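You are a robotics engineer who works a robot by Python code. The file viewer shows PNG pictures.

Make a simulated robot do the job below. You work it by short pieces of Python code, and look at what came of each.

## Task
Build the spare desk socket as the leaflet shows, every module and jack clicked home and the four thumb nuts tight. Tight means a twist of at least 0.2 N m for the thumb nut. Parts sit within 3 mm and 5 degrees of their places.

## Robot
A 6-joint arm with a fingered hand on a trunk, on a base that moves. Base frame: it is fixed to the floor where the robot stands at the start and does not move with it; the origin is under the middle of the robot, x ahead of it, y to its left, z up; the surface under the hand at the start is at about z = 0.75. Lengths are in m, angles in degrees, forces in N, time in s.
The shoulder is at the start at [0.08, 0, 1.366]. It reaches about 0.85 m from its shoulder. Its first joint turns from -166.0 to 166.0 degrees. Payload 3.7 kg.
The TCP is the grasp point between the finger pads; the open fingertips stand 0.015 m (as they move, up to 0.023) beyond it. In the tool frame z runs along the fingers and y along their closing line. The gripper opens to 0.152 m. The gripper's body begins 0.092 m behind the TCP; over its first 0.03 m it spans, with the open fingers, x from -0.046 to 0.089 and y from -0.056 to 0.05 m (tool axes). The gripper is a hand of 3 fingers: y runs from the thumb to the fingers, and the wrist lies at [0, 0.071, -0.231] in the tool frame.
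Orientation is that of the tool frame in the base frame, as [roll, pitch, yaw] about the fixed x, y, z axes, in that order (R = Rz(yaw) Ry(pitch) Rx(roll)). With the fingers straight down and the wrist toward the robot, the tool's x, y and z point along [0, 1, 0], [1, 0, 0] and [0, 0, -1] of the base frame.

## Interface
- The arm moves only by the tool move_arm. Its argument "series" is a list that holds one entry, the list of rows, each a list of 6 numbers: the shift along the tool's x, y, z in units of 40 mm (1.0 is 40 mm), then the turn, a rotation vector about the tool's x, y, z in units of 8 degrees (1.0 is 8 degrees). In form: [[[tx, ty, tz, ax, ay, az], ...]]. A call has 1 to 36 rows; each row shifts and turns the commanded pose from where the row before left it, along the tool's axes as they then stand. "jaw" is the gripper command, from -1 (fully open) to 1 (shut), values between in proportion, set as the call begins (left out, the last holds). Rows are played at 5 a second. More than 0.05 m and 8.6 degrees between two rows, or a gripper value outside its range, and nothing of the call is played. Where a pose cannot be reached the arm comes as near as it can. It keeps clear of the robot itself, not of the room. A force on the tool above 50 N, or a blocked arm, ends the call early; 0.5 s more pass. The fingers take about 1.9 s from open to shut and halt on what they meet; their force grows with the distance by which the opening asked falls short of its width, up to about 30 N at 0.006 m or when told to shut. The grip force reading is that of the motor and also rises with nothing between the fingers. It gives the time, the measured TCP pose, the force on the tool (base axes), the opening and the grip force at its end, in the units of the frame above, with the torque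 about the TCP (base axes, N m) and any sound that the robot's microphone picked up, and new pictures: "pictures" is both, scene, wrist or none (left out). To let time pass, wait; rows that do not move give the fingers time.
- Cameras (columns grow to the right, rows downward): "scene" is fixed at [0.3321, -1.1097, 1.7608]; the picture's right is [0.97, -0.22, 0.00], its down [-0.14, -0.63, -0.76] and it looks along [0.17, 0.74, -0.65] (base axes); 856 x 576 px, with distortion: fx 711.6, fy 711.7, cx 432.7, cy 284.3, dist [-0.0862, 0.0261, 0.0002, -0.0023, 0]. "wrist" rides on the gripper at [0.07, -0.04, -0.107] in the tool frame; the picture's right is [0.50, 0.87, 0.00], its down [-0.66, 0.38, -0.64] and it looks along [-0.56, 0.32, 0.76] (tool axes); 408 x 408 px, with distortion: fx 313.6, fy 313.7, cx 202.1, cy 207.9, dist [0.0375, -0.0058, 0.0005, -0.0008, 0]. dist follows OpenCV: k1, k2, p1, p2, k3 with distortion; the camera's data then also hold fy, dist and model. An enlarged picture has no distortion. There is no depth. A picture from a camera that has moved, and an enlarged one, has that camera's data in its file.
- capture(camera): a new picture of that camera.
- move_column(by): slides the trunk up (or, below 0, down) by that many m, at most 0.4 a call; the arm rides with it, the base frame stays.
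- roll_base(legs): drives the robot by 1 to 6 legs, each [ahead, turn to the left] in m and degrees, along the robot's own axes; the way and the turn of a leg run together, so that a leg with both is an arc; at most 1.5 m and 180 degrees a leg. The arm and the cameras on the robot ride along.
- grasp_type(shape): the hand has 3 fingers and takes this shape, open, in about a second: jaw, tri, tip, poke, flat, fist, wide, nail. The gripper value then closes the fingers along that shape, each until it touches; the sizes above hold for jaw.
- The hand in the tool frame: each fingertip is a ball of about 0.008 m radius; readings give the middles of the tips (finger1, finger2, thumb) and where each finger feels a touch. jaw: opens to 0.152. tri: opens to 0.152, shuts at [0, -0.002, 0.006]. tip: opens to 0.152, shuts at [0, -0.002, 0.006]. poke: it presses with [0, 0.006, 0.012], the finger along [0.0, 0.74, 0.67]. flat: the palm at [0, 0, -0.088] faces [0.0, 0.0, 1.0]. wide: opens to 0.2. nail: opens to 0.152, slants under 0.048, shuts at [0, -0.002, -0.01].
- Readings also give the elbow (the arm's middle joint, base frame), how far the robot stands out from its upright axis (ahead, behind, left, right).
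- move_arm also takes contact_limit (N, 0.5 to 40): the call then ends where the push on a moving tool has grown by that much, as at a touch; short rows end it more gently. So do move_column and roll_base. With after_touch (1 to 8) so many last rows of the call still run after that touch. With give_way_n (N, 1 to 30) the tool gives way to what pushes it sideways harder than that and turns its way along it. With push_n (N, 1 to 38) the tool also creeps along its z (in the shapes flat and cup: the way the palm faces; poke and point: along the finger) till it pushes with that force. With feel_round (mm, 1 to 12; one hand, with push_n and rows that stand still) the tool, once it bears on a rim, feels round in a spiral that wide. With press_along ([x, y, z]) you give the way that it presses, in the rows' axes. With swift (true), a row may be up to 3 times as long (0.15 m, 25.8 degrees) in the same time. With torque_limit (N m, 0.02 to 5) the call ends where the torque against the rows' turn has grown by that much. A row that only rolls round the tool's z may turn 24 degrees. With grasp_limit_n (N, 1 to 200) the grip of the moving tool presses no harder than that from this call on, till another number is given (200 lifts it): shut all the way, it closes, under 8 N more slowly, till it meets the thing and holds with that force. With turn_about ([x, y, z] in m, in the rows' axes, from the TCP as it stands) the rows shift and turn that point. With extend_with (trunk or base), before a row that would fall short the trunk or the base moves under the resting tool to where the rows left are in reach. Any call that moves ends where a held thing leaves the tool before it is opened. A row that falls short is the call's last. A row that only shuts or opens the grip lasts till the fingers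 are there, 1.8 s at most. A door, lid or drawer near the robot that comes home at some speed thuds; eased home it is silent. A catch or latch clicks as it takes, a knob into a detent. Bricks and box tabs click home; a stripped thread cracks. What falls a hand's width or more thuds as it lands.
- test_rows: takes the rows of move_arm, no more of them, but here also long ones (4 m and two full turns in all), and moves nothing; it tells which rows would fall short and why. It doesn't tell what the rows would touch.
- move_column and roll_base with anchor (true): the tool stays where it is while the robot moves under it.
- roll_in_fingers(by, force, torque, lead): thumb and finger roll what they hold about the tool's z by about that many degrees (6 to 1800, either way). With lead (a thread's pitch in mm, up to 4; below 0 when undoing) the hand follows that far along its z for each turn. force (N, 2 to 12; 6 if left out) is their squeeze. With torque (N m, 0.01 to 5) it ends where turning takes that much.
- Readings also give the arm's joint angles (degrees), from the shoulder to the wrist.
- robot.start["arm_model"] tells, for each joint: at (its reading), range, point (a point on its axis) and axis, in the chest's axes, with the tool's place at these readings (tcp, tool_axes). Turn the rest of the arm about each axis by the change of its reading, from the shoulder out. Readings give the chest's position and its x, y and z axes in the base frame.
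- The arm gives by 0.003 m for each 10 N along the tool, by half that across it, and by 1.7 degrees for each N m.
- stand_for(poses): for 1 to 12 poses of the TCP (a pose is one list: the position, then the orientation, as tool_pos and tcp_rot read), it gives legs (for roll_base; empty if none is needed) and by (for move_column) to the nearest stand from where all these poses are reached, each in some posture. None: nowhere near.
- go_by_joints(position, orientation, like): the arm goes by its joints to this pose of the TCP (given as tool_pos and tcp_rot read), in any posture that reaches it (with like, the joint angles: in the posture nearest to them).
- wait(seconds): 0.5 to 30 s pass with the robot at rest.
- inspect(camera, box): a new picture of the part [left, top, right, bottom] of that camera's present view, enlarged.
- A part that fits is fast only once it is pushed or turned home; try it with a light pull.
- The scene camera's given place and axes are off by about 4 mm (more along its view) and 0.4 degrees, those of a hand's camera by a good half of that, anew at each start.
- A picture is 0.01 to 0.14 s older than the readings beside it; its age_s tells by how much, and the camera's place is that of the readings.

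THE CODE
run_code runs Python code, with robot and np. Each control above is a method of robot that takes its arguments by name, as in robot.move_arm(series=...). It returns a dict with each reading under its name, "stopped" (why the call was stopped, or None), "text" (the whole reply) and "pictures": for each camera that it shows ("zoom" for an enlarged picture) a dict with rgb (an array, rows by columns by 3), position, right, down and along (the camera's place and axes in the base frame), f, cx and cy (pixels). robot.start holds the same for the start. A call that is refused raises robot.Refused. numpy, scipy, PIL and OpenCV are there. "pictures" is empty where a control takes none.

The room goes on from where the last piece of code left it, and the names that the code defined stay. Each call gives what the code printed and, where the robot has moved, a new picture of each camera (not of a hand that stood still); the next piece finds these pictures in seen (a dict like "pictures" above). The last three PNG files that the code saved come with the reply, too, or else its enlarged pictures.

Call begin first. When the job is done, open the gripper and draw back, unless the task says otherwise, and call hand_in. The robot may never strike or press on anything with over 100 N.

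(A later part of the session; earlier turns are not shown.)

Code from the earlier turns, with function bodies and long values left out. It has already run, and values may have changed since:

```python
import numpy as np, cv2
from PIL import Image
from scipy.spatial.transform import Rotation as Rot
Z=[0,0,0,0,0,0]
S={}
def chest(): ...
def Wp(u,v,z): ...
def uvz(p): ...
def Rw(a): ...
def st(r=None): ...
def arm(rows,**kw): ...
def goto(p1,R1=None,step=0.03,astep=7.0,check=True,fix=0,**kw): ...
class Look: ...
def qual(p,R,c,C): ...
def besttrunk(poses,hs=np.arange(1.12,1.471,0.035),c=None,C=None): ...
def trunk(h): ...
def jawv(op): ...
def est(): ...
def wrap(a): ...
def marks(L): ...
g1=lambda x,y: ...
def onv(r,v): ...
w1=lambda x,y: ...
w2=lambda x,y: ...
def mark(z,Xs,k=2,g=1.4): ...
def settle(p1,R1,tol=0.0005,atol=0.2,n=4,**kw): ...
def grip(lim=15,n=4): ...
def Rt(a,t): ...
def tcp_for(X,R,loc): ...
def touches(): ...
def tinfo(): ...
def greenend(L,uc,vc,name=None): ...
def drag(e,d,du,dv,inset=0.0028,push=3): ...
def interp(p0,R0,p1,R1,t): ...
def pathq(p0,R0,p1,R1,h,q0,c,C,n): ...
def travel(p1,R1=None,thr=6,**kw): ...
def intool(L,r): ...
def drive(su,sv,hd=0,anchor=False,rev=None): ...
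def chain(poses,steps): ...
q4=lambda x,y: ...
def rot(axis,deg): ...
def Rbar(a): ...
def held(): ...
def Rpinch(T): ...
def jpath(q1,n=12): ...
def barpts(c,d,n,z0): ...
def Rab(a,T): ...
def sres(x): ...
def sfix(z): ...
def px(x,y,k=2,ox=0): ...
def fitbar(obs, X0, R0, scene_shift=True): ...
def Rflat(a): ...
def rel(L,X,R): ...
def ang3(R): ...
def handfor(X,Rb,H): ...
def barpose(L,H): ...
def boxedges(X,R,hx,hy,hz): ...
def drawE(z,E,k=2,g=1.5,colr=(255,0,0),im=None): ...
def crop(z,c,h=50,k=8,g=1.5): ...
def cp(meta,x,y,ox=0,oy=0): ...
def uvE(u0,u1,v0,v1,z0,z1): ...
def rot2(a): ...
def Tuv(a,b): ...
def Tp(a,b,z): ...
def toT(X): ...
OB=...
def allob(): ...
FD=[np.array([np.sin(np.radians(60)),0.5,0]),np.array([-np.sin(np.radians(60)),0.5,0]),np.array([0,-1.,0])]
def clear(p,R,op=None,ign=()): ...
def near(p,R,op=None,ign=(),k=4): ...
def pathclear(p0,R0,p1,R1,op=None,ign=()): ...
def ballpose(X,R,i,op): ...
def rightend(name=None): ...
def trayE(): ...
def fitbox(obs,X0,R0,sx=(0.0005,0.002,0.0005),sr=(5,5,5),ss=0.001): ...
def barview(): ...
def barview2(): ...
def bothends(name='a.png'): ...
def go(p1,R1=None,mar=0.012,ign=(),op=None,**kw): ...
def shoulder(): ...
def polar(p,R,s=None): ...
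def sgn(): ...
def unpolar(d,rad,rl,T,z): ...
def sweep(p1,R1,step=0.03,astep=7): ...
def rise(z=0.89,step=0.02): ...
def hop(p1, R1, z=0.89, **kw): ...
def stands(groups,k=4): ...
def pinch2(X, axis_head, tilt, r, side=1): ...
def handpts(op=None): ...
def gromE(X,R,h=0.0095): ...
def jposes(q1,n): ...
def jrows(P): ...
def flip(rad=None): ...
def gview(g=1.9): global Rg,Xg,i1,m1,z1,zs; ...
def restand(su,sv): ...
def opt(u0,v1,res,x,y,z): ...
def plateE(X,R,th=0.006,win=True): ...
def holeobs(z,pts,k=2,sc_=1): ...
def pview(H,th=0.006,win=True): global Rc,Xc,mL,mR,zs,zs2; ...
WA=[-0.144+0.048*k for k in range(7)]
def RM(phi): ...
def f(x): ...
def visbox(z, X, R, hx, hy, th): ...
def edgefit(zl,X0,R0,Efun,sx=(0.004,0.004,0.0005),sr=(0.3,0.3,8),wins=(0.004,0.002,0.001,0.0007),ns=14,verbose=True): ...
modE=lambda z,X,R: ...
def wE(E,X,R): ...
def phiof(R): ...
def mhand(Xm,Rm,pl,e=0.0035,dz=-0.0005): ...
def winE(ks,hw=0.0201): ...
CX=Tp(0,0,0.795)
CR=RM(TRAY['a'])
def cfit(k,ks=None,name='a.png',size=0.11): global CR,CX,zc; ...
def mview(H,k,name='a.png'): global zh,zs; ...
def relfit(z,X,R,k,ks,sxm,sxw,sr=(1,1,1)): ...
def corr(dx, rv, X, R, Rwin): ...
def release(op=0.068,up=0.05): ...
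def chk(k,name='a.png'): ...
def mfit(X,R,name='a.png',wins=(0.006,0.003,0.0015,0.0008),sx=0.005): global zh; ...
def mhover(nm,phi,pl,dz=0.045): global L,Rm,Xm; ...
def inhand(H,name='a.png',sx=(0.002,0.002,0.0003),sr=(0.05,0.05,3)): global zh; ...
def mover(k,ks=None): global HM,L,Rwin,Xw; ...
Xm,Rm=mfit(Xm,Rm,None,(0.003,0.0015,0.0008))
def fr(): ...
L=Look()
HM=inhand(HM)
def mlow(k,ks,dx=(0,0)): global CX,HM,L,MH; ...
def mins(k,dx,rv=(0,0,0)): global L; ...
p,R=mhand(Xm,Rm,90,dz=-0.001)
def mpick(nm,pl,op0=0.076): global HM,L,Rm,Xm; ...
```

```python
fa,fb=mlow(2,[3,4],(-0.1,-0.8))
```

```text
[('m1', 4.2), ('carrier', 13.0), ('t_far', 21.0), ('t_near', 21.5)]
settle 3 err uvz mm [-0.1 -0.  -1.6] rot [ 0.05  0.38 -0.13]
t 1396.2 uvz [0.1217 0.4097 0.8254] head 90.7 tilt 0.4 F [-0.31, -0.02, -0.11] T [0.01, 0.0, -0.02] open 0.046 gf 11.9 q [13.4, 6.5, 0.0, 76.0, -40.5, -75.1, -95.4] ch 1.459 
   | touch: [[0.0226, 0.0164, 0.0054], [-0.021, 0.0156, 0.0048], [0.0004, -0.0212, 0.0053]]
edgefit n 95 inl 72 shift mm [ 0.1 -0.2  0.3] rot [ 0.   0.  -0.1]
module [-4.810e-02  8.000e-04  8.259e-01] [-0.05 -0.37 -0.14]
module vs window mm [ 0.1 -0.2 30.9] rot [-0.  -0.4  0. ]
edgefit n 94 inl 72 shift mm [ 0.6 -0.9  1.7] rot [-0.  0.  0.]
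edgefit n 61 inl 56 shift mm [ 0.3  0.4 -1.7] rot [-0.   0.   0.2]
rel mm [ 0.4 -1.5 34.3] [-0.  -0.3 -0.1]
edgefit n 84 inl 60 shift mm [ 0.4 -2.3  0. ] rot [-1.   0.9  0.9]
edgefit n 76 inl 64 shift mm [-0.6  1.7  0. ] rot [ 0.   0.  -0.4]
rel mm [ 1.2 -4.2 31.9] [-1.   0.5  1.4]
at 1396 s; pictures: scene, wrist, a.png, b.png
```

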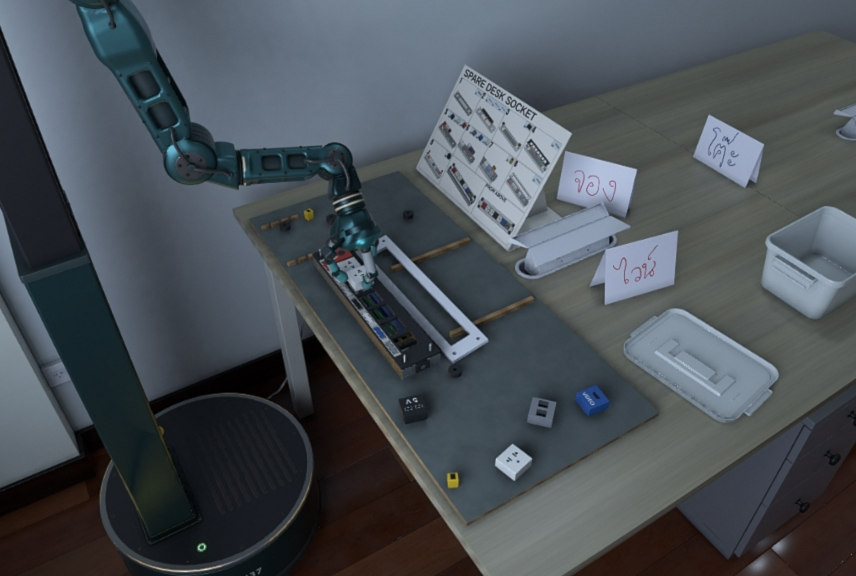

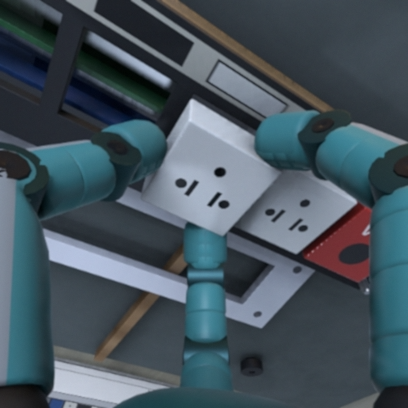

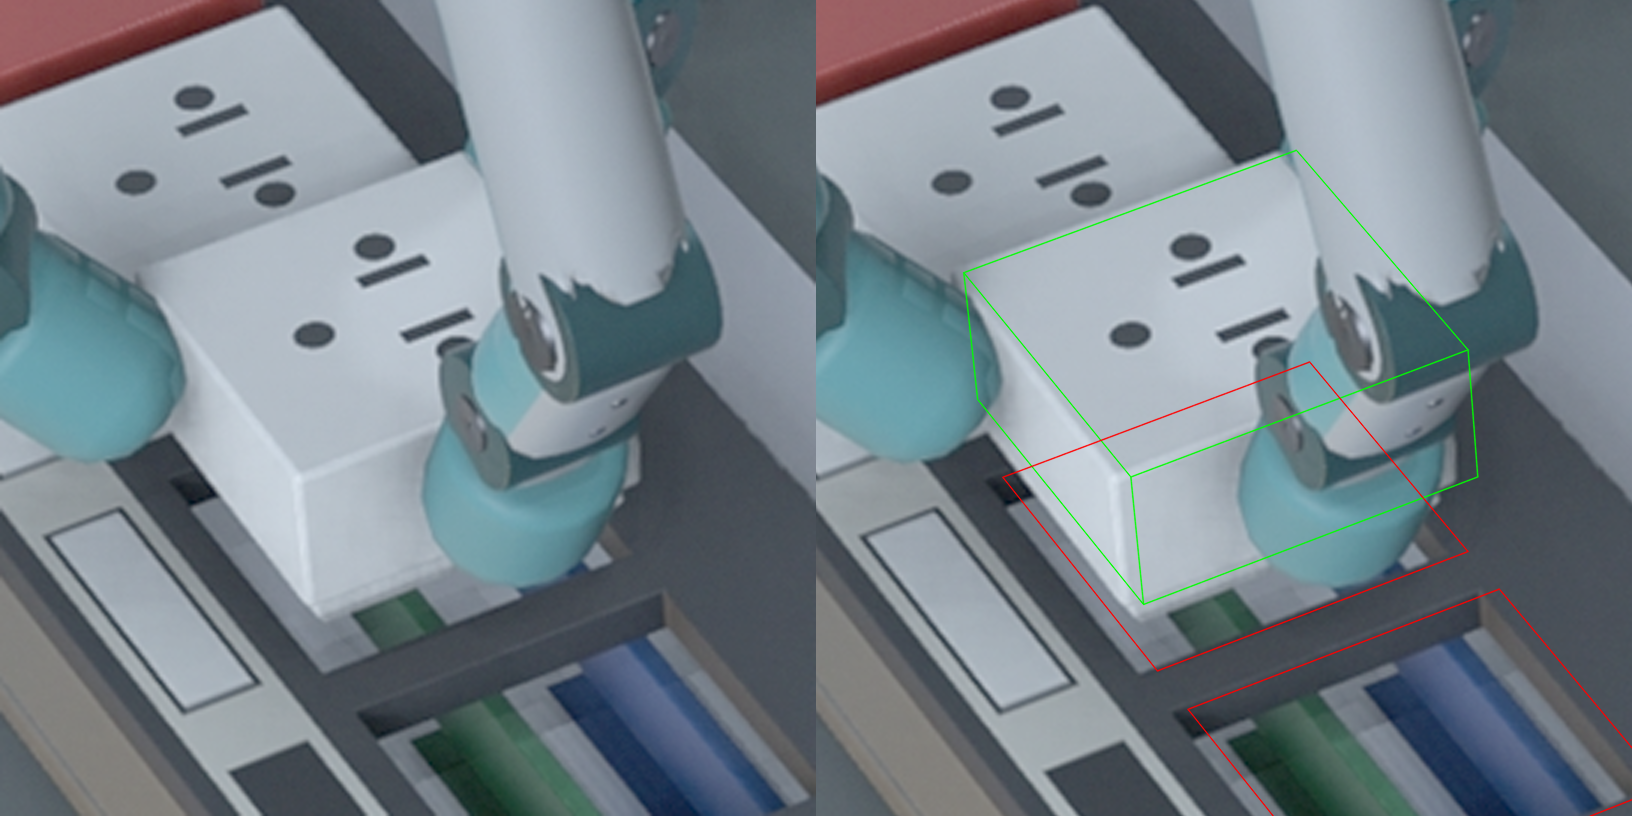

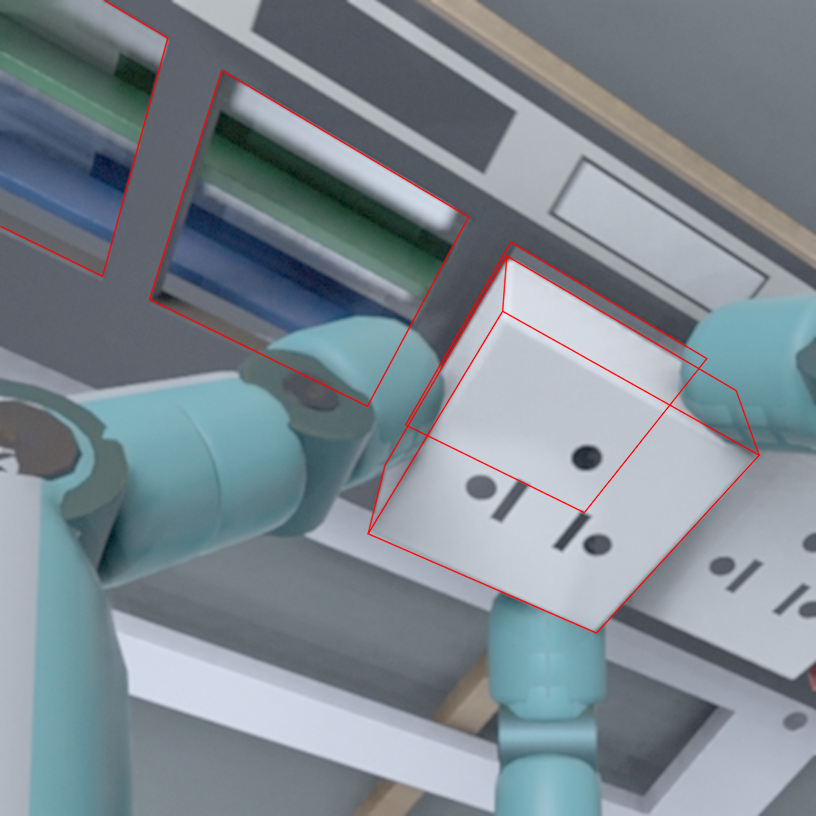

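```python
mins(2,(0.2,-0.2))
```

```text
settle 0 err uvz mm [-0.2  0.2  0. ] rot [-0. -0.  0.]
t 1400.0 uvz [0.1216 0.4103 0.8133] head 90.7 tilt 0.4 F [0.6, 1.0, 1.8] T [0.01, -0.02, 0.0] open 0.046 gf 11.9 q [13.4, 7.2, 0.0, 72.4, -41.0, -72.8, -93.4] ch 1.459 
   | touch: [[0.0222, 0.0153, 0.0051], [-0.0214, 0.0156, 0.0049], [0.0005, -0.0199, 0.0053]]
   | heard: snap
went 11.599479846929217
t 1401.9 uvz [0.1216 0.4104 0.8133] head 90.7 tilt 0.4 F [1.5, 0.5, 1.3] T [0.01, 0.03, -0.01] open 0.046 gf 11.9 q [13.4, 7.2, 0.0, 72.4, -41.0, -72.9, -93.4] ch 1.459 STOP:stopped in row 6: the force on the tool changed by as much as was asked; the commanded pose now lies on the row's line, as far along as the tool got
   | touch: [[0.0217, 0.0162, 0.006], [-0.0222, 0.0151, 0.0059], [0.0005, -0.0202, 0.0046]]
   | stopped in row 6: the force on the tool changed by as much as was asked; the commanded pose now lies on the row's line, as far along as the tool got
went 11.649522835918358
t 1404.0 uvz [0.1226 0.4089 0.811 ] head 90.7 tilt 0.4 F [0.37, -0.39, 0.69] T [0.01, 0.03, 0.02] open 0.0679 gf 0.0 q [13.3, 7.0, 0.0, 72.4, -41.0, -72.8, -93.2] ch 1.459 
edgefit n 102 inl 98 shift mm [0.2 0.7 0.7] rot [-3.   0.1  0.1]
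seated [-0.048   0.0017  0.8147] [-3.    0.12 -0.11]
at 1407 s; pictures: scene, wrist, a.png
```

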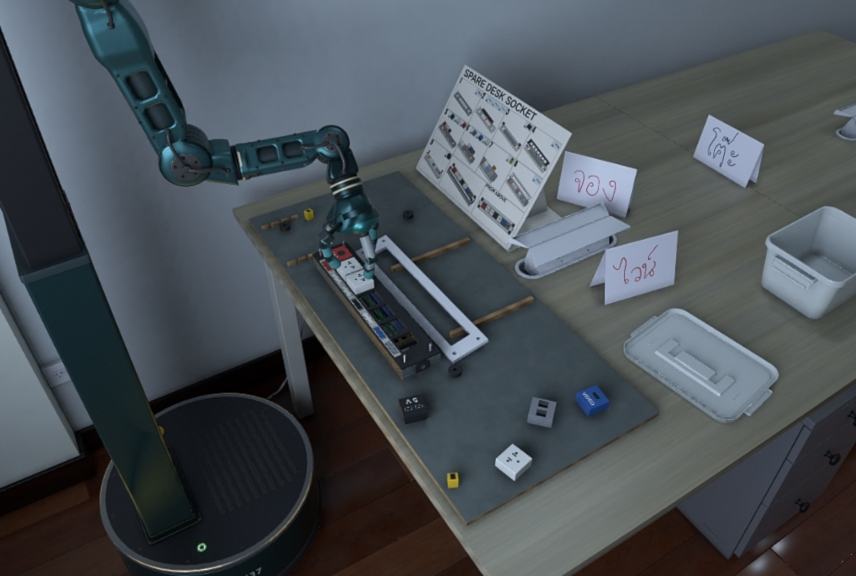

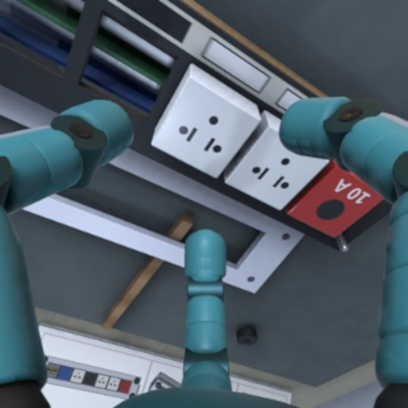

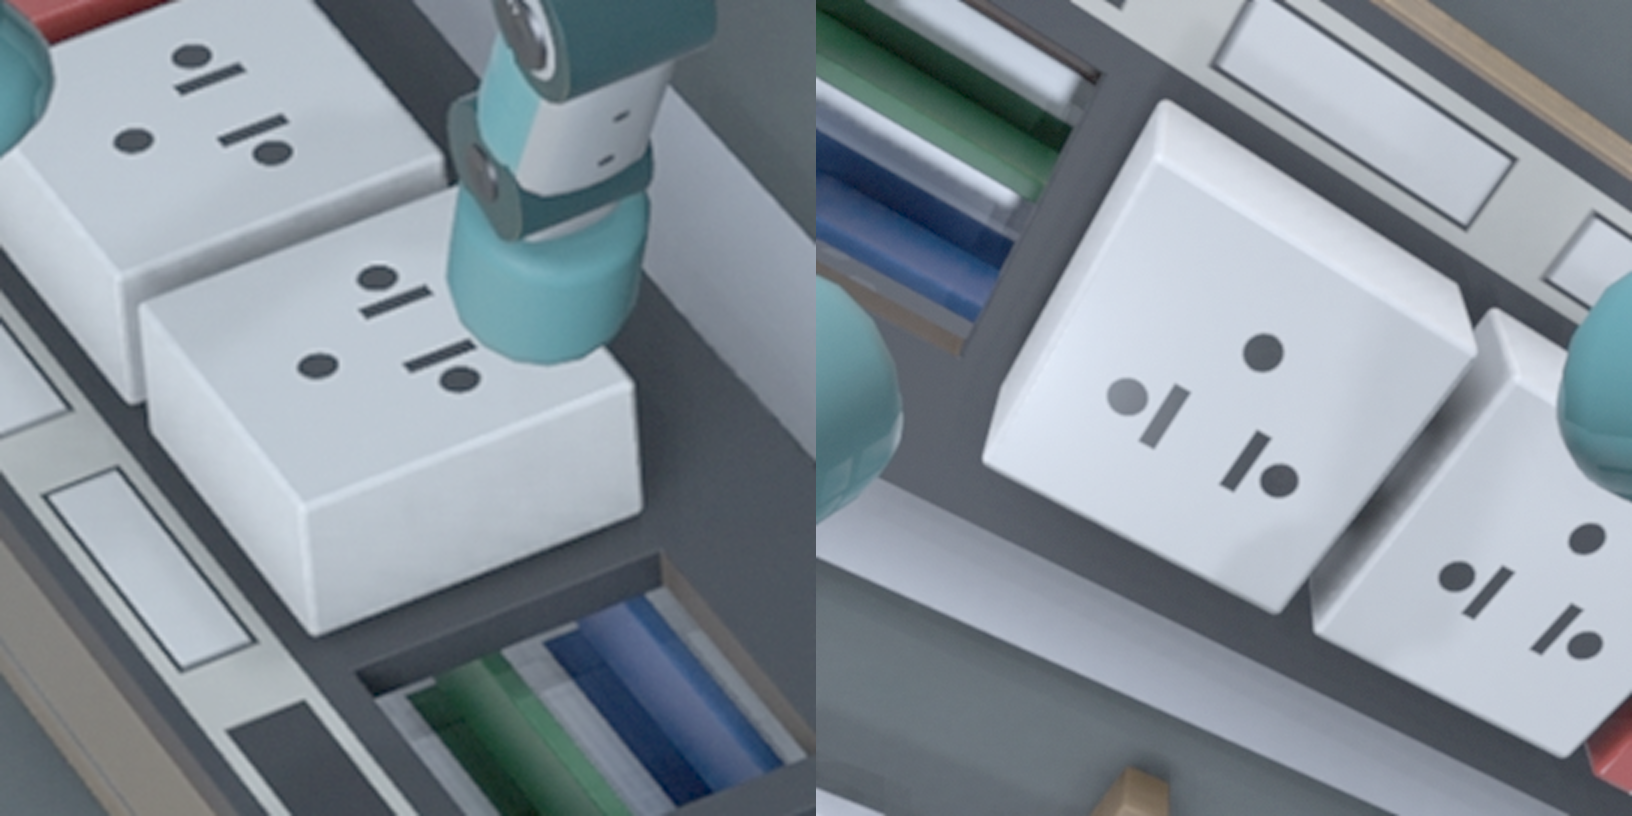

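```python
for nm,phis,k in(('black',[-105],3),('white3',[103],4),('blue',[-6],5),('grey',[-48,132],6)):
    for phi in phis:
        for pl in(-150,90,-30):
            print(nm,phi,pl,wrap(pl+phi));stands([(Wp(*OB[nm][:2],0.787),Rw(pl+phi)),(Tp(WA[k],0,0.81),Rw(pl))],k=2)
```

```text
black -105 -150 105
0.13 0.00 score 22 [(148, 34.0), (-145, 41.0)]
0.13 -0.04 score 21 [(145, 36.0), (-145, 38.0)]
black -105 90 -15
-0.03 0.16 score -34 [(54, -1), (129, 41.0)]
0.01 0.16 score -36 [(52, -1), (123, 36.0)]
black -105 -30 -135
0.61 0.12 score -1 [(-171, 9.0), (-87, 10.0)]
0.57 0.12 score -4 [(-163, 23.0), (-84, 14.0)]
white3 103 -150 -47
0.65 0.08 score -38 [(-50, 6.0), (157, 21.0)]
0.65 0.04 score -39 [(-49, 3.0), (160, 18.0)]
white3 103 90 -167
0.17 0.12 score 4 [(-111, 24.0), (99, 21.0)]
0.21 0.12 score 3 [(-113, 25.0), (91, 16.0)]
white3 103 -30 73
0.53 0.16 score -7 [(94, 21.0), (-81, 18.0)]
0.57 0.12 score -7 [(85, 18.0), (-81, 13.0)]
blue -6 -150 -156
0.61 0.12 score 10 [(-157, 25.0), (160, 23.0)]
0.65 0.08 score 7 [(-161, 18.0), (161, 21.0)]
blue -6 90 84
0.29 0.16 score -4 [(118, 27.0), (84, 10.0)]
0.25 0.16 score -4 [(121, 26.0), (93, 15.0)]
blue -6 -30 -36
0.65 0.08 score -47 [(-41, -1), (-79, 9.0)]
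0.65 0.04 score -47 [(-41, -1), (-76, 2.0)]
grey -48 -150 162
0.25 0.12 score 10 [(-160, 19.0), (-138, 46.0)]
0.29 0.12 score 7 [(-163, 16.0), (-145, 43.0)]
grey -48 90 42
0.17 0.16 score 1 [(89, 9.0), (120, 34.0)]
0.21 0.16 score -2 [(86, 12.0), (112, 28.0)]
grey -48 -30 -78
0.61 0.12 score -12 [(-83, 18.0), (-76, 11.0)]
0.65 0.08 score -12 [(-87, 14.0), (-76, 7.0)]
grey 132 -150 -18
-0.03 0.16 score -48 [(40, -1), (-96, 22.0)]
0.01 0.16 score -49 [(39, -1), (-99, 27.0)]
grey 132 90 -138
0.25 0.12 score 11 [(-100, 18.0), (102, 23.0)]
0.29 0.12 score 7 [(-103, 22.0), (95, 18.0)]
grey 132 -30 102
0.61 0.12 score -12 [(97, 26.0), (-76, 11.0)]
0.65 0.08 score -12 [(93, 17.0), (-76, 7.0)]
at 1407 s; pictures: none, as the robot has not moved
```

```python
restand(0.13,0.03);print(shoulder())
mhover('black',-105,-150)
```

```text
legs [[0.0, -83.609], [0.154, 0.0], [0.0, 83.359]] shoulder [0.128 0.046] hd 1.3 None
[0.12829824 0.04613343]
(np.float64(0.43405454136236454), np.float64(-47.45650868287265), np.float64(152.45650868287265)) [('mat', 9.4), ('table', 19.9), ('carrier', 28.5), ('gromR', 29.6)]
t 1429.4 uvz [0.4472 0.3391 0.8296] head 105.1 tilt 0.3 F [0.2, 0.0, 0.34] T [0.01, -0.02, 0.01] open 0.0757 gf 0.0 q [43.9, 14.6, 0.0, 66.0, -27.0, -48.7, -135.2] ch 1.460 
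edgefit n 95 inl 86 shift mm [-1.7 -1.3 -0. ] rot [ 0.  -0.  -0.4]
module [0.4482 0.345  0.7857] -105.4
at 1429 s; pictures: scene, wrist, a.png
```

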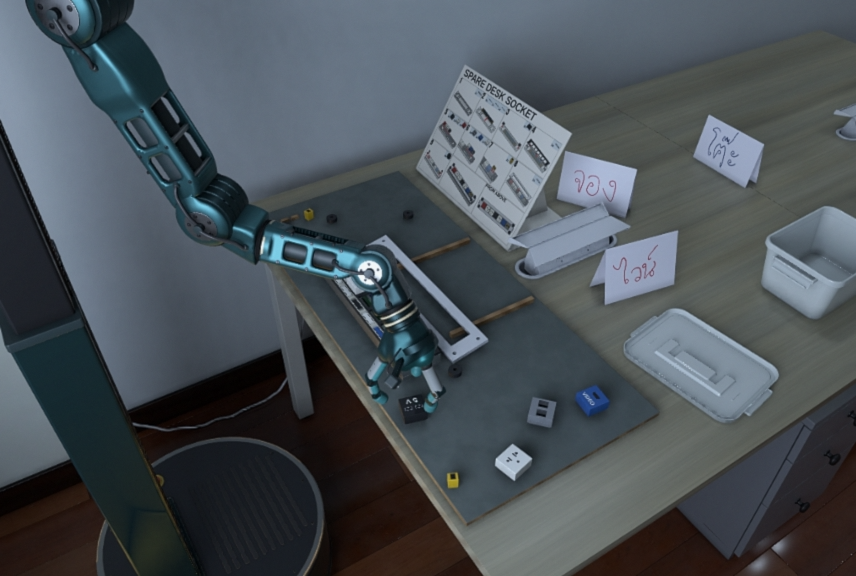

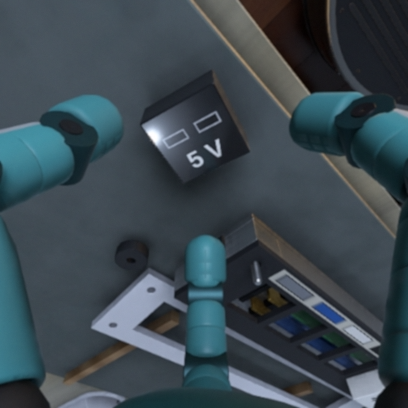

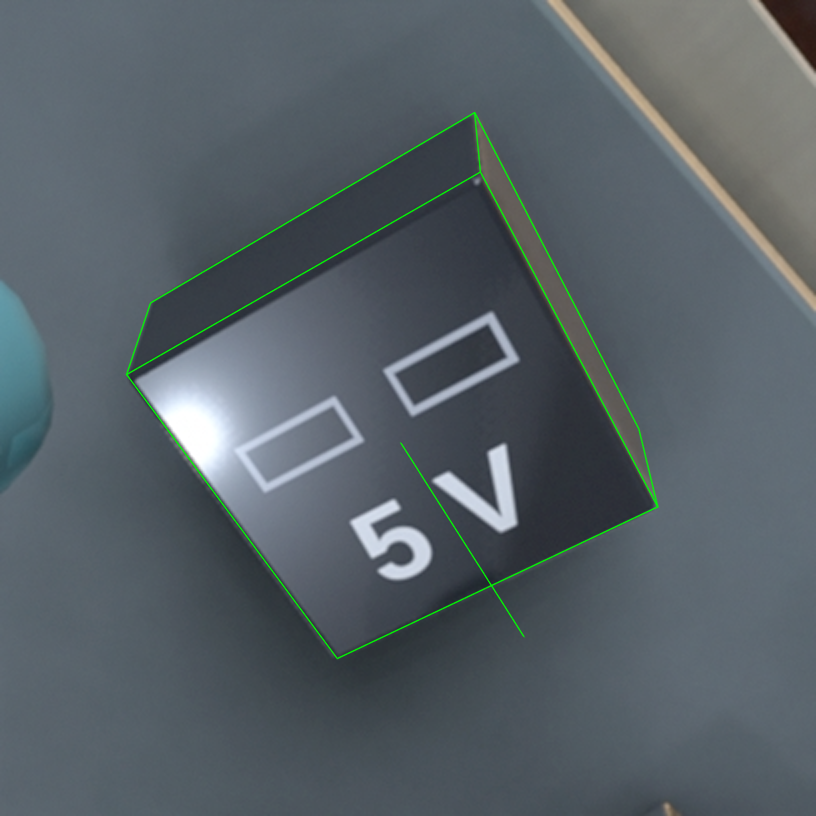

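```python
mpick('black',-150);mover(3)
```

```text
[('mat', 8.9), ('table', 19.4), ('carrier', 27.9), ('gromR', 28.3)]
1.4349999999999994 [4.0, 10.0, 15.0, 18.0, 20.0, 23.0, 26.0, 29.0, 32.0, 37.0, 24.0]
edgefit n 96 inl 82 shift mm [ 0.3  0.3 -0. ] rot [ 0. -0. -0.]
module [0.4484 0.3446 0.7857] -105.4
settle 2 err uvz mm [-0.1  0.8 -0.7] rot [-0.15 -0.25  0.04]
settle 2 err uvz mm [ 1.5 -0.6 -0.1] rot [-0.12 -0.35  0.07]
0.058 ([36.7, 36.9, 36.9], [False, False, False], 0.2)
0.052 ([33.5, 34.0, 35.1], [False, False, False], 0.2)
0.048 ([27.7, 32.3, 32.0], [True, True, True], 3.7)
0.044 ([26.8, 30.9, 30.5], [True, True, True], 12.0)
0.04 ([26.8, 30.9, 30.5], [True, True, True], 11.9)
edgefit n 97 inl 68 shift mm [ 1.1 -3.1  0.1] rot [ 0.  -0.   0.7]
module [ 0.2762 -0.0646  0.7858] [   0.     -0.   -104.72]
t 1448.0 uvz [0.4451 0.3414 0.8852] head 104.6 tilt 0.4 F [0.21, 0.16, -0.36] T [-0.01, 0.02, 0.04] open 0.0471 gf 12.0 q [43.5, 12.9, 0.0, 80.9, -23.6, -61.2, -141.1] ch 1.460 
   | touch: [[0.0167, 0.0097, 0.0043], [-0.0238, 0.0102, 0.0053], [-0.0031, -0.0261, 0.0057]]
edgefit n 96 inl 76 shift mm [0.  0.2 0.3] rot [ 0.   0.  -0.1]
module [ 0.2763 -0.0644  0.8876] [ 4.0000e-02  5.0000e-02 -1.0486e+02]
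(np.float64(0.3678705481981079), np.float64(-6.692275519771861), np.float64(-144.10378471265395))
t 1461.5 uvz [0.1707 0.4115 0.8662] head -150.6 tilt 0.6 F [-0.16, 0.07, -0.36] T [0.01, -0.02, 0.0] open 0.0475 gf 11.5 q [15.8, 3.0, 0.0, 89.8, 29.3, -65.2, 130.6] ch 1.460 
   | touch: [[0.0167, 0.0089, 0.0039], [-0.0239, 0.011, 0.0048], [-0.0031, -0.026, 0.0061]]
edgefit n 92 inl 57 shift mm [-0.7 -0.2  0.2] rot [-0.  -0.  -2.5]
module [-1.200e-03  5.000e-04  8.688e-01] [-0.23  0.18 -2.58]
edgefit n 83 inl 66 shift mm [ 0.6 -1.5  0. ] rot [-0. -0.  0.]
window [ 4.00e-04 -6.00e-04  7.95e-01] -0.13
at 1461 s; pictures: scene, wrist, a.png, b.png
```

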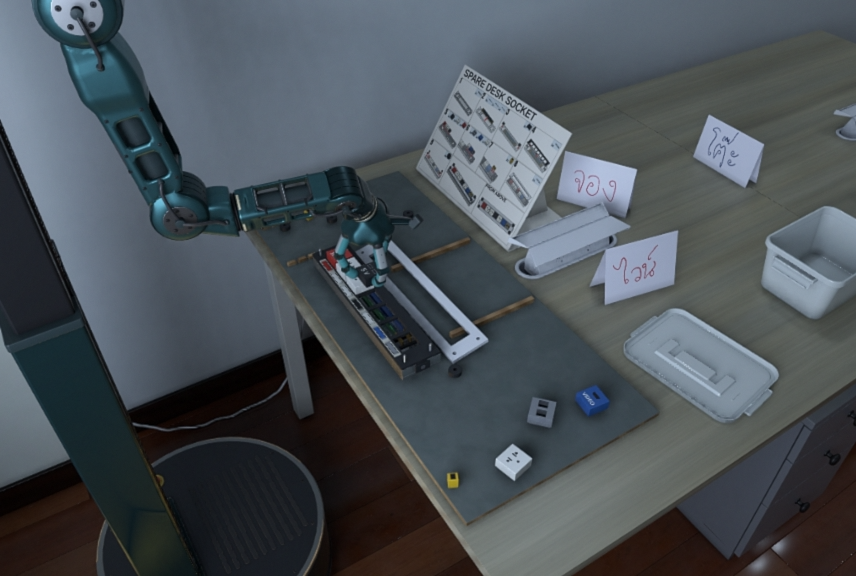

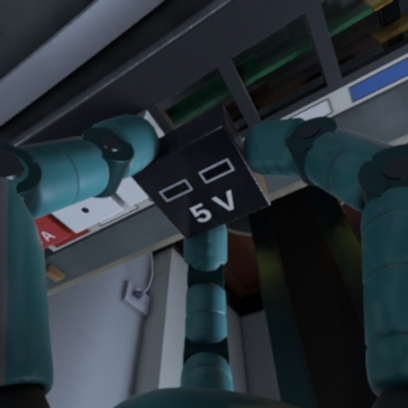

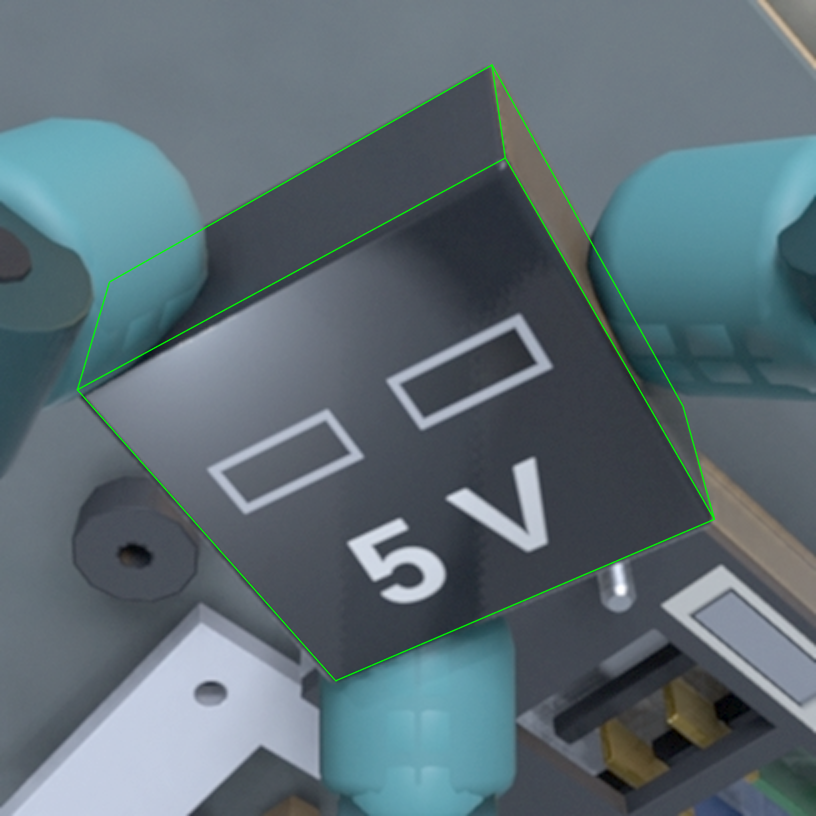

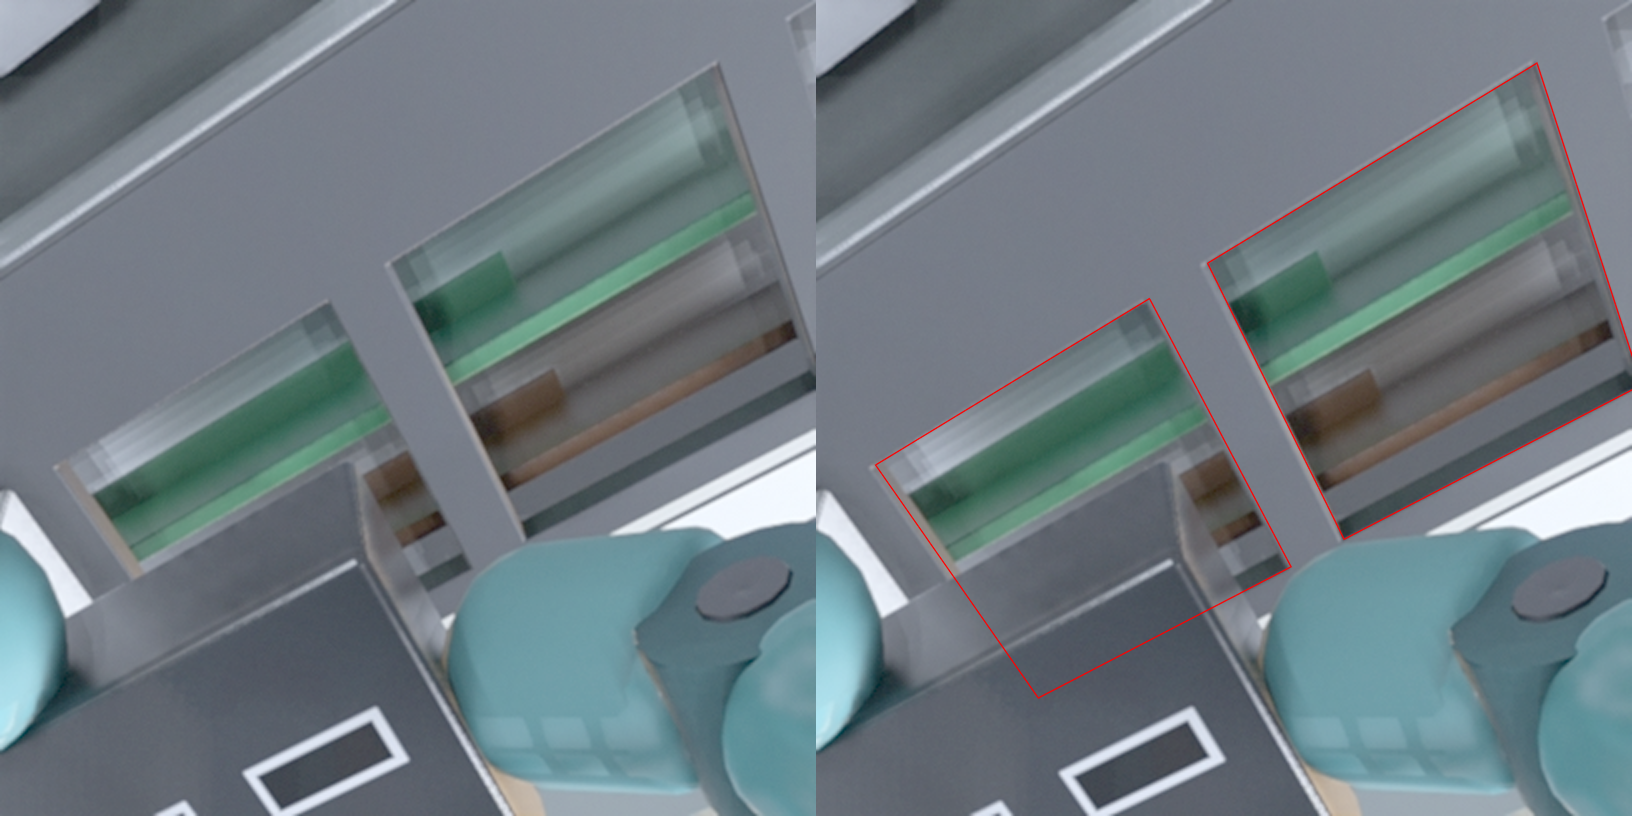

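```python
X,R=barpose(L,HM);R2=R@Rot.from_euler('z',2.5,degrees=True).as_matrix();X2=X+R2@[0.0007,0.0002,-0.0002];HM=rel(L,X2,R2)
def mlow(k,dx=(0,0),refit=True):
    global L,HM,CX
    CX=CX+CR@[dx[0]/1000,dx[1]/1000,0]
    p,R=handfor(CX+CR@[WA[k],0,0.019+0.010],CR,HM);print(near(p,R));assert near(p,R)[0][1]>2
    r=goto(p,R,step=0.008,check=False,contact_limit=3);assert not r['stopped'];L=settle(p,R,tol=0.0004,contact_limit=3);st()
    if refit: HM=inhand(HM,None)
    mview(HM,k)
    X,R=barpose(L,HM);zc=L.at(CX+CR@[WA[k]+0.02,0.005,0],0.13)
    Image.fromarray(drawE(zc,wE(winE([k,min(k+1,6)]),CX,CR)+wE(modE(zc,X,R),X,R),2,2)).save('b.png')
mlow(3,(-0.5,0.2),False)
```

```text
[('m2', 5.1), ('carrier', 12.0), ('t_far', 19.9), ('t_near', 21.4)]
settle 3 err uvz mm [ 0.1  0.  -0.7] rot [0.52 0.21 0.01]
t 1468.5 uvz [0.172  0.4105 0.8228] head -150.7 tilt 0.9 F [0.22, -0.42, -0.22] T [-0.03, 0.03, 0.02] open 0.0474 gf 11.7 q [15.5, 4.2, 0.0, 78.7, 31.4, -56.7, 125.3] ch 1.460 
   | touch: [[0.0162, 0.0108, 0.0037], [-0.025, 0.0107, 0.0053], [-0.003, -0.0258, 0.006]]
module vs window mm [-0.1 -0.  29.7] rot [-0.5 -0.2 -0. ]
at 1468 s; pictures: scene, wrist, a.png, b.png
```

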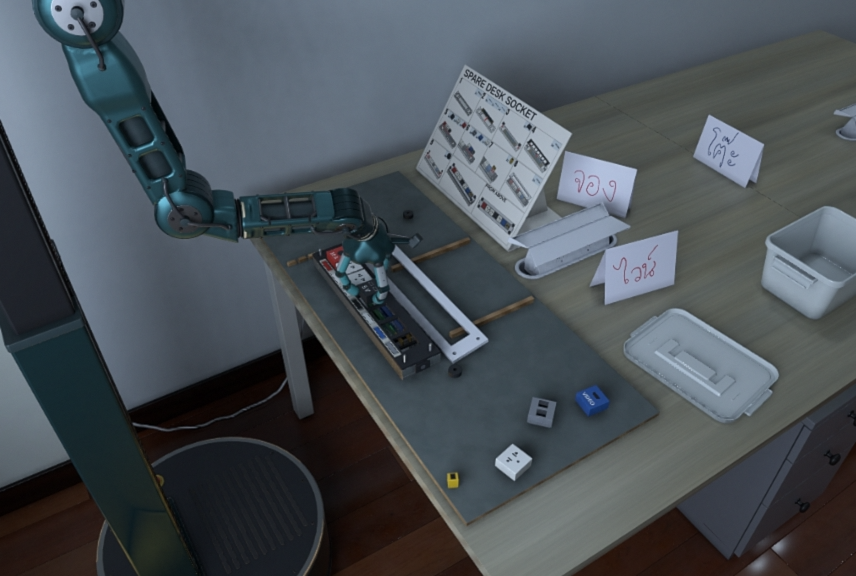

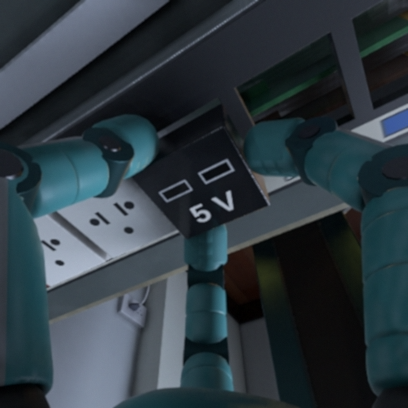

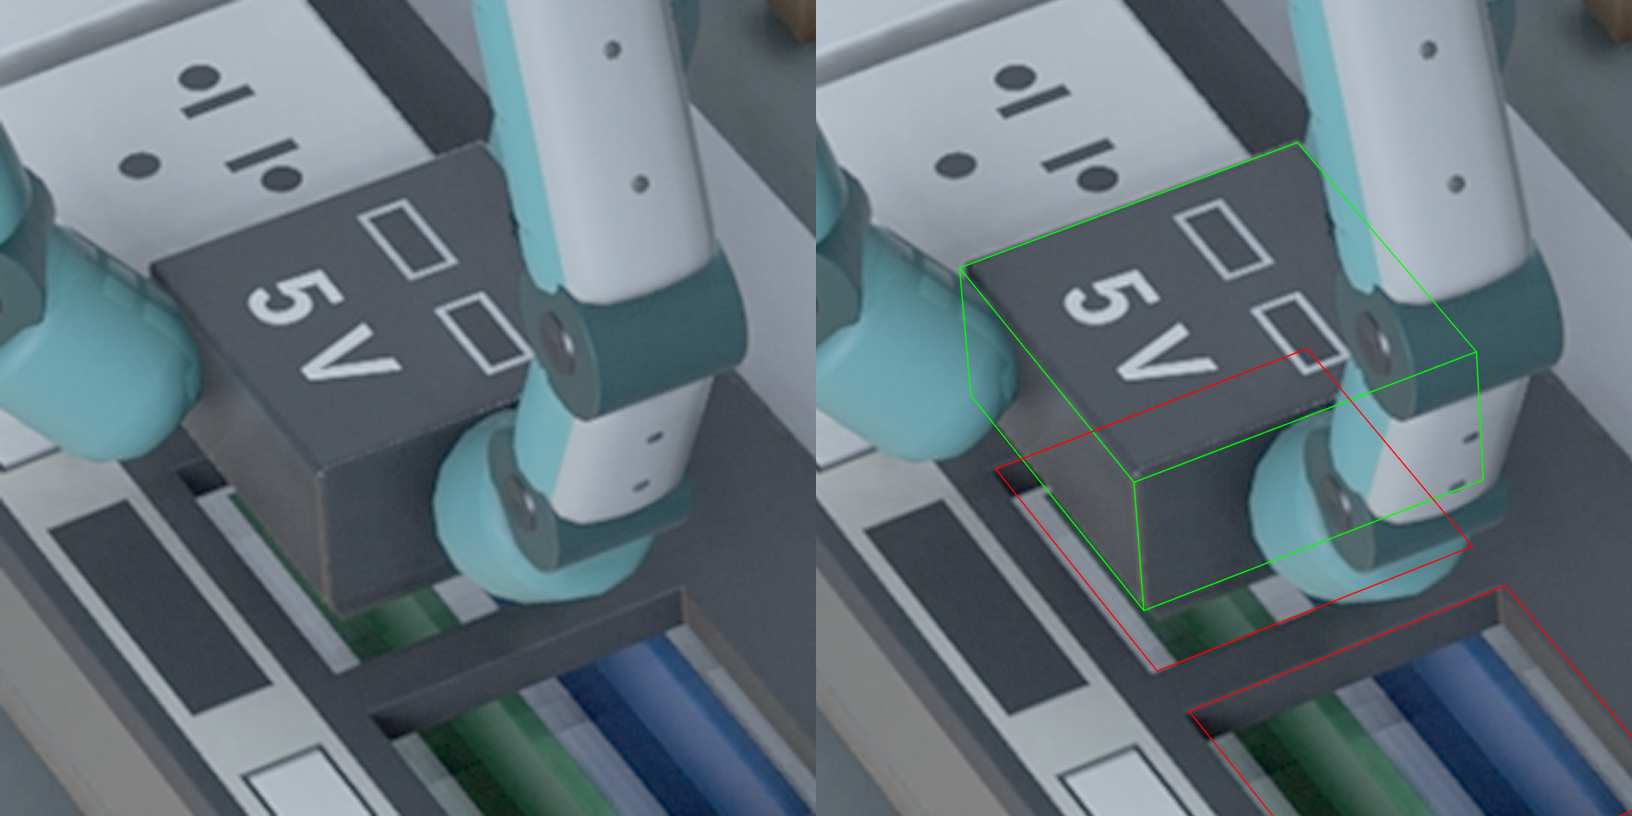

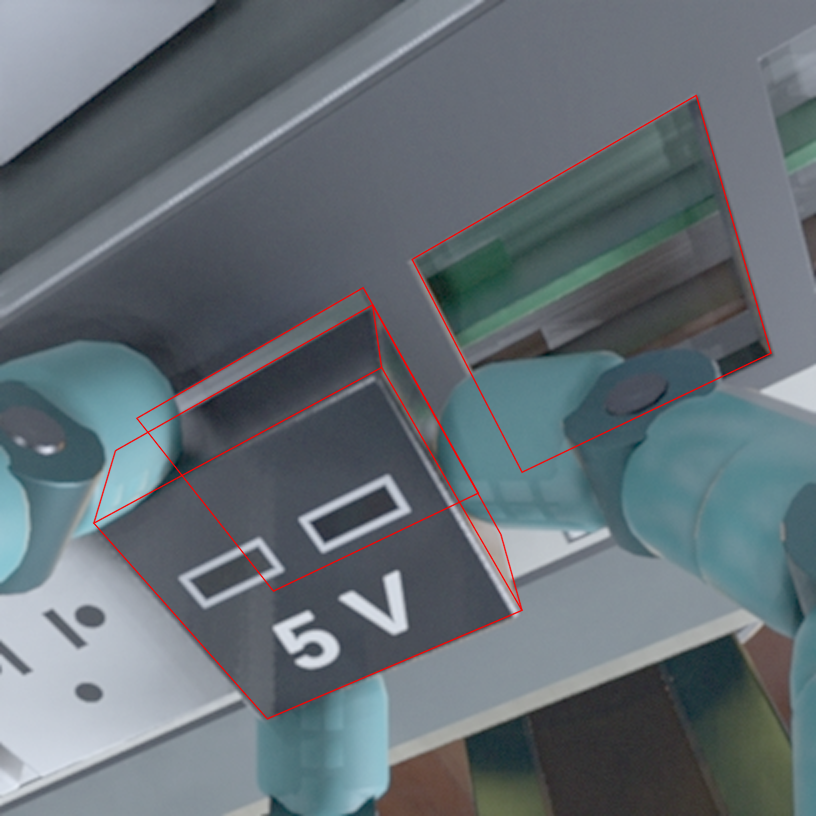

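```python
mins(3,(0,0.4))
```

```text
settle 2 err uvz mm [-0.3  0.8  0.1] rot [-0.04 -0.02 -0.02]
t 1475.3 uvz [0.1706 0.4091 0.8121] head -150.6 tilt 0.8 F [0.0, 0.3, -0.1] T [0.05, -0.07, 0.02] open 0.0476 gf 11.9 q [15.6, 4.6, 0.0, 75.7, 32.5, -54.4, 123.5] ch 1.460 STOP:stopped in row 14: the force on the tool changed by as much as was asked; the commanded pose now lies on the row's line, as far along as the tool got
   | touch: [[0.0175, 0.0101, 0.004], [-0.0249, 0.0101, 0.005], [-0.0027, -0.0259, 0.0062]]
   | heard: snap
   | stopped in row 14: the force on the tool changed by as much as was asked; the commanded pose now lies on the row's line, as far along as the tool got
went 10.540283327974965
t 1477.1 uvz [0.1717 0.4101 0.8112] head -150.6 tilt 0.4 F [0.1, 0.3, 1.8] T [0.03, -0.05, 0.0] open 0.0471 gf 12.1 q [15.7, 4.7, 0.0, 75.5, 32.9, -54.2, 123.0] ch 1.459 STOP:stopped in row 6: the force on the tool changed by as much as was asked; the commanded pose now lies on the row's line, as far along as the tool got
   | touch: [[0.017, 0.0094, 0.0042], [-0.0256, 0.011, 0.0046], [-0.0038, -0.0252, 0.0059]]
   | stopped in row 6: the force on the tool changed by as much as was asked; the commanded pose now lies on the row's line, as far along as the tool got
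went 11.674347604673008
t 1479.2 uvz [0.1717 0.4105 0.8102] head -150.6 tilt 0.6 F [-0.09, 0.04, 0.89] T [0.01, -0.02, -0.01] open 0.0688 gf 0.0 q [15.6, 4.7, 0.0, 75.3, 32.8, -54.1, 123.1] ch 1.460 
edgefit n 101 inl 76 shift mm [-1.7 -0.1 -1.4] rot [ 0.1 -3.  -0.1]
seated [-1.800e-03 -5.000e-04  8.126e-01] [ 0.08 -2.97 -0.24]
at 1482 s; pictures: scene, wrist, a.png
```

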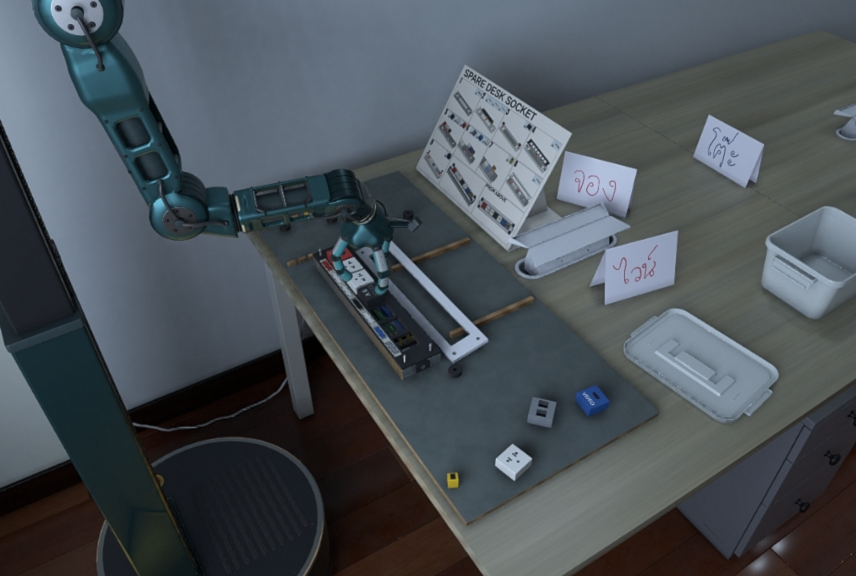

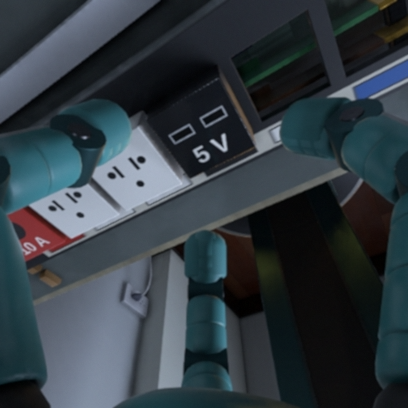

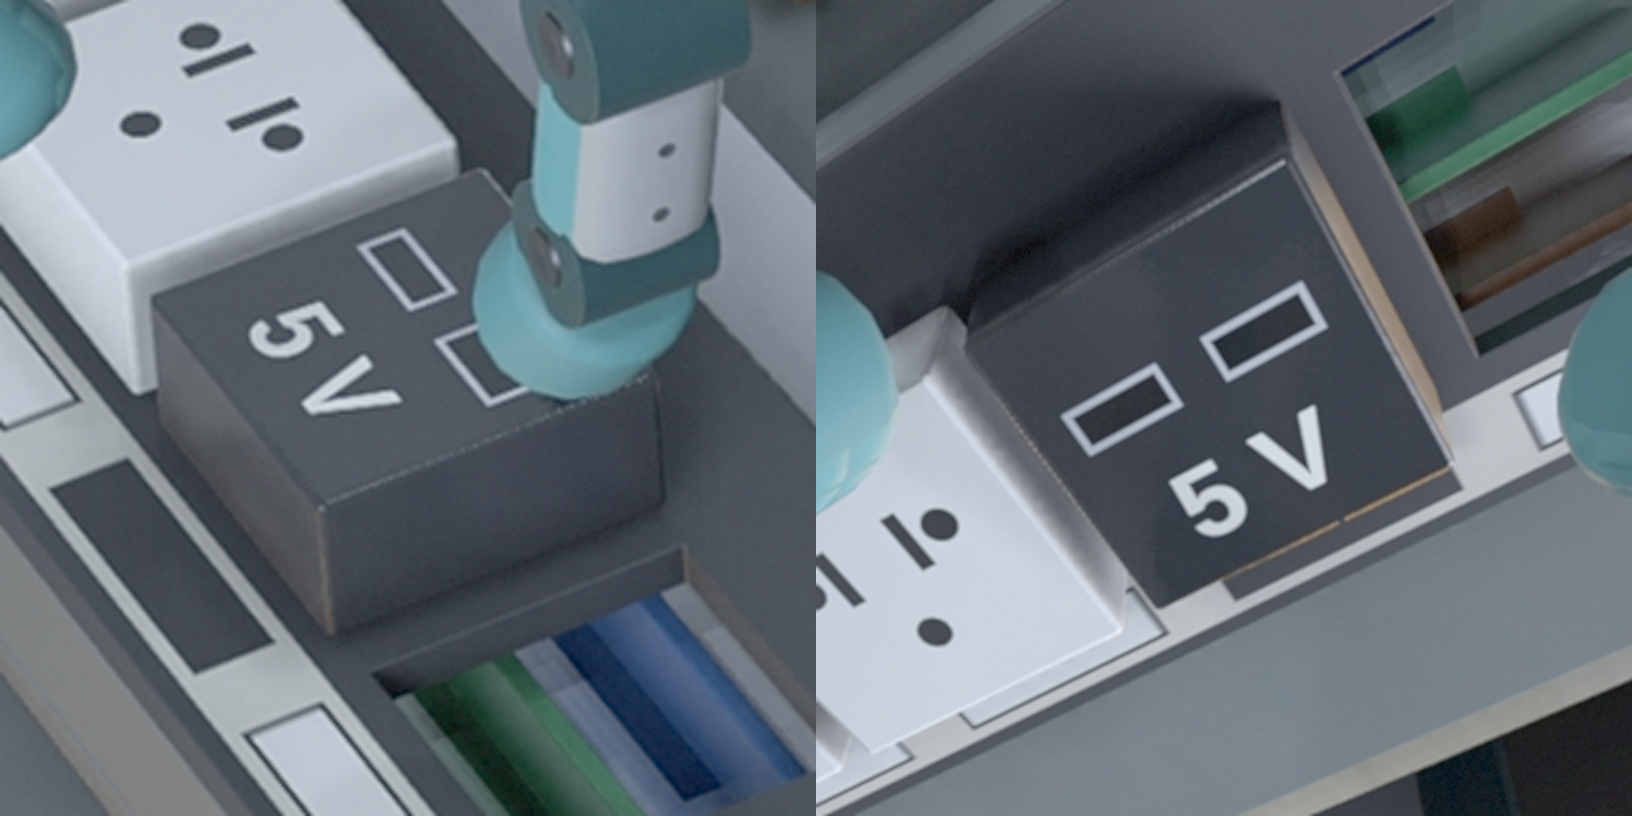

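```python
restand(0.20,0.12);print(shoulder())
mhover('white3',103,90)
```

```text
legs [[0.0, -45.038], [0.102, 0.0], [0.0, 43.788]] shoulder [0.204 0.122] hd -0.4 None
[0.20413593 0.12154968]
(np.float64(0.5295569503951368), np.float64(-54.12095990224005), np.float64(-112.87904009775997)) [('mat', 9.4), ('table', 19.9), ('grey', 34.7), ('jack2', 50.6)]
t 1502.6 uvz [0.636  0.4312 0.829 ] head -166.9 tilt 0.1 F [0.18, -0.09, -0.33] T [0.02, 0.0, -0.02] open 0.076 gf 0.0 q [61.4, 40.3, 0.0, 47.7, 39.3, -78.5, 100.4] ch 1.341 
edgefit n 102 inl 82 shift mm [-0.5  0.7  0. ] rot [-0.  -0.   0.2]
module [0.6334 0.4279 0.7857] 103.2
at 1503 s; pictures: scene, wrist, a.png
```

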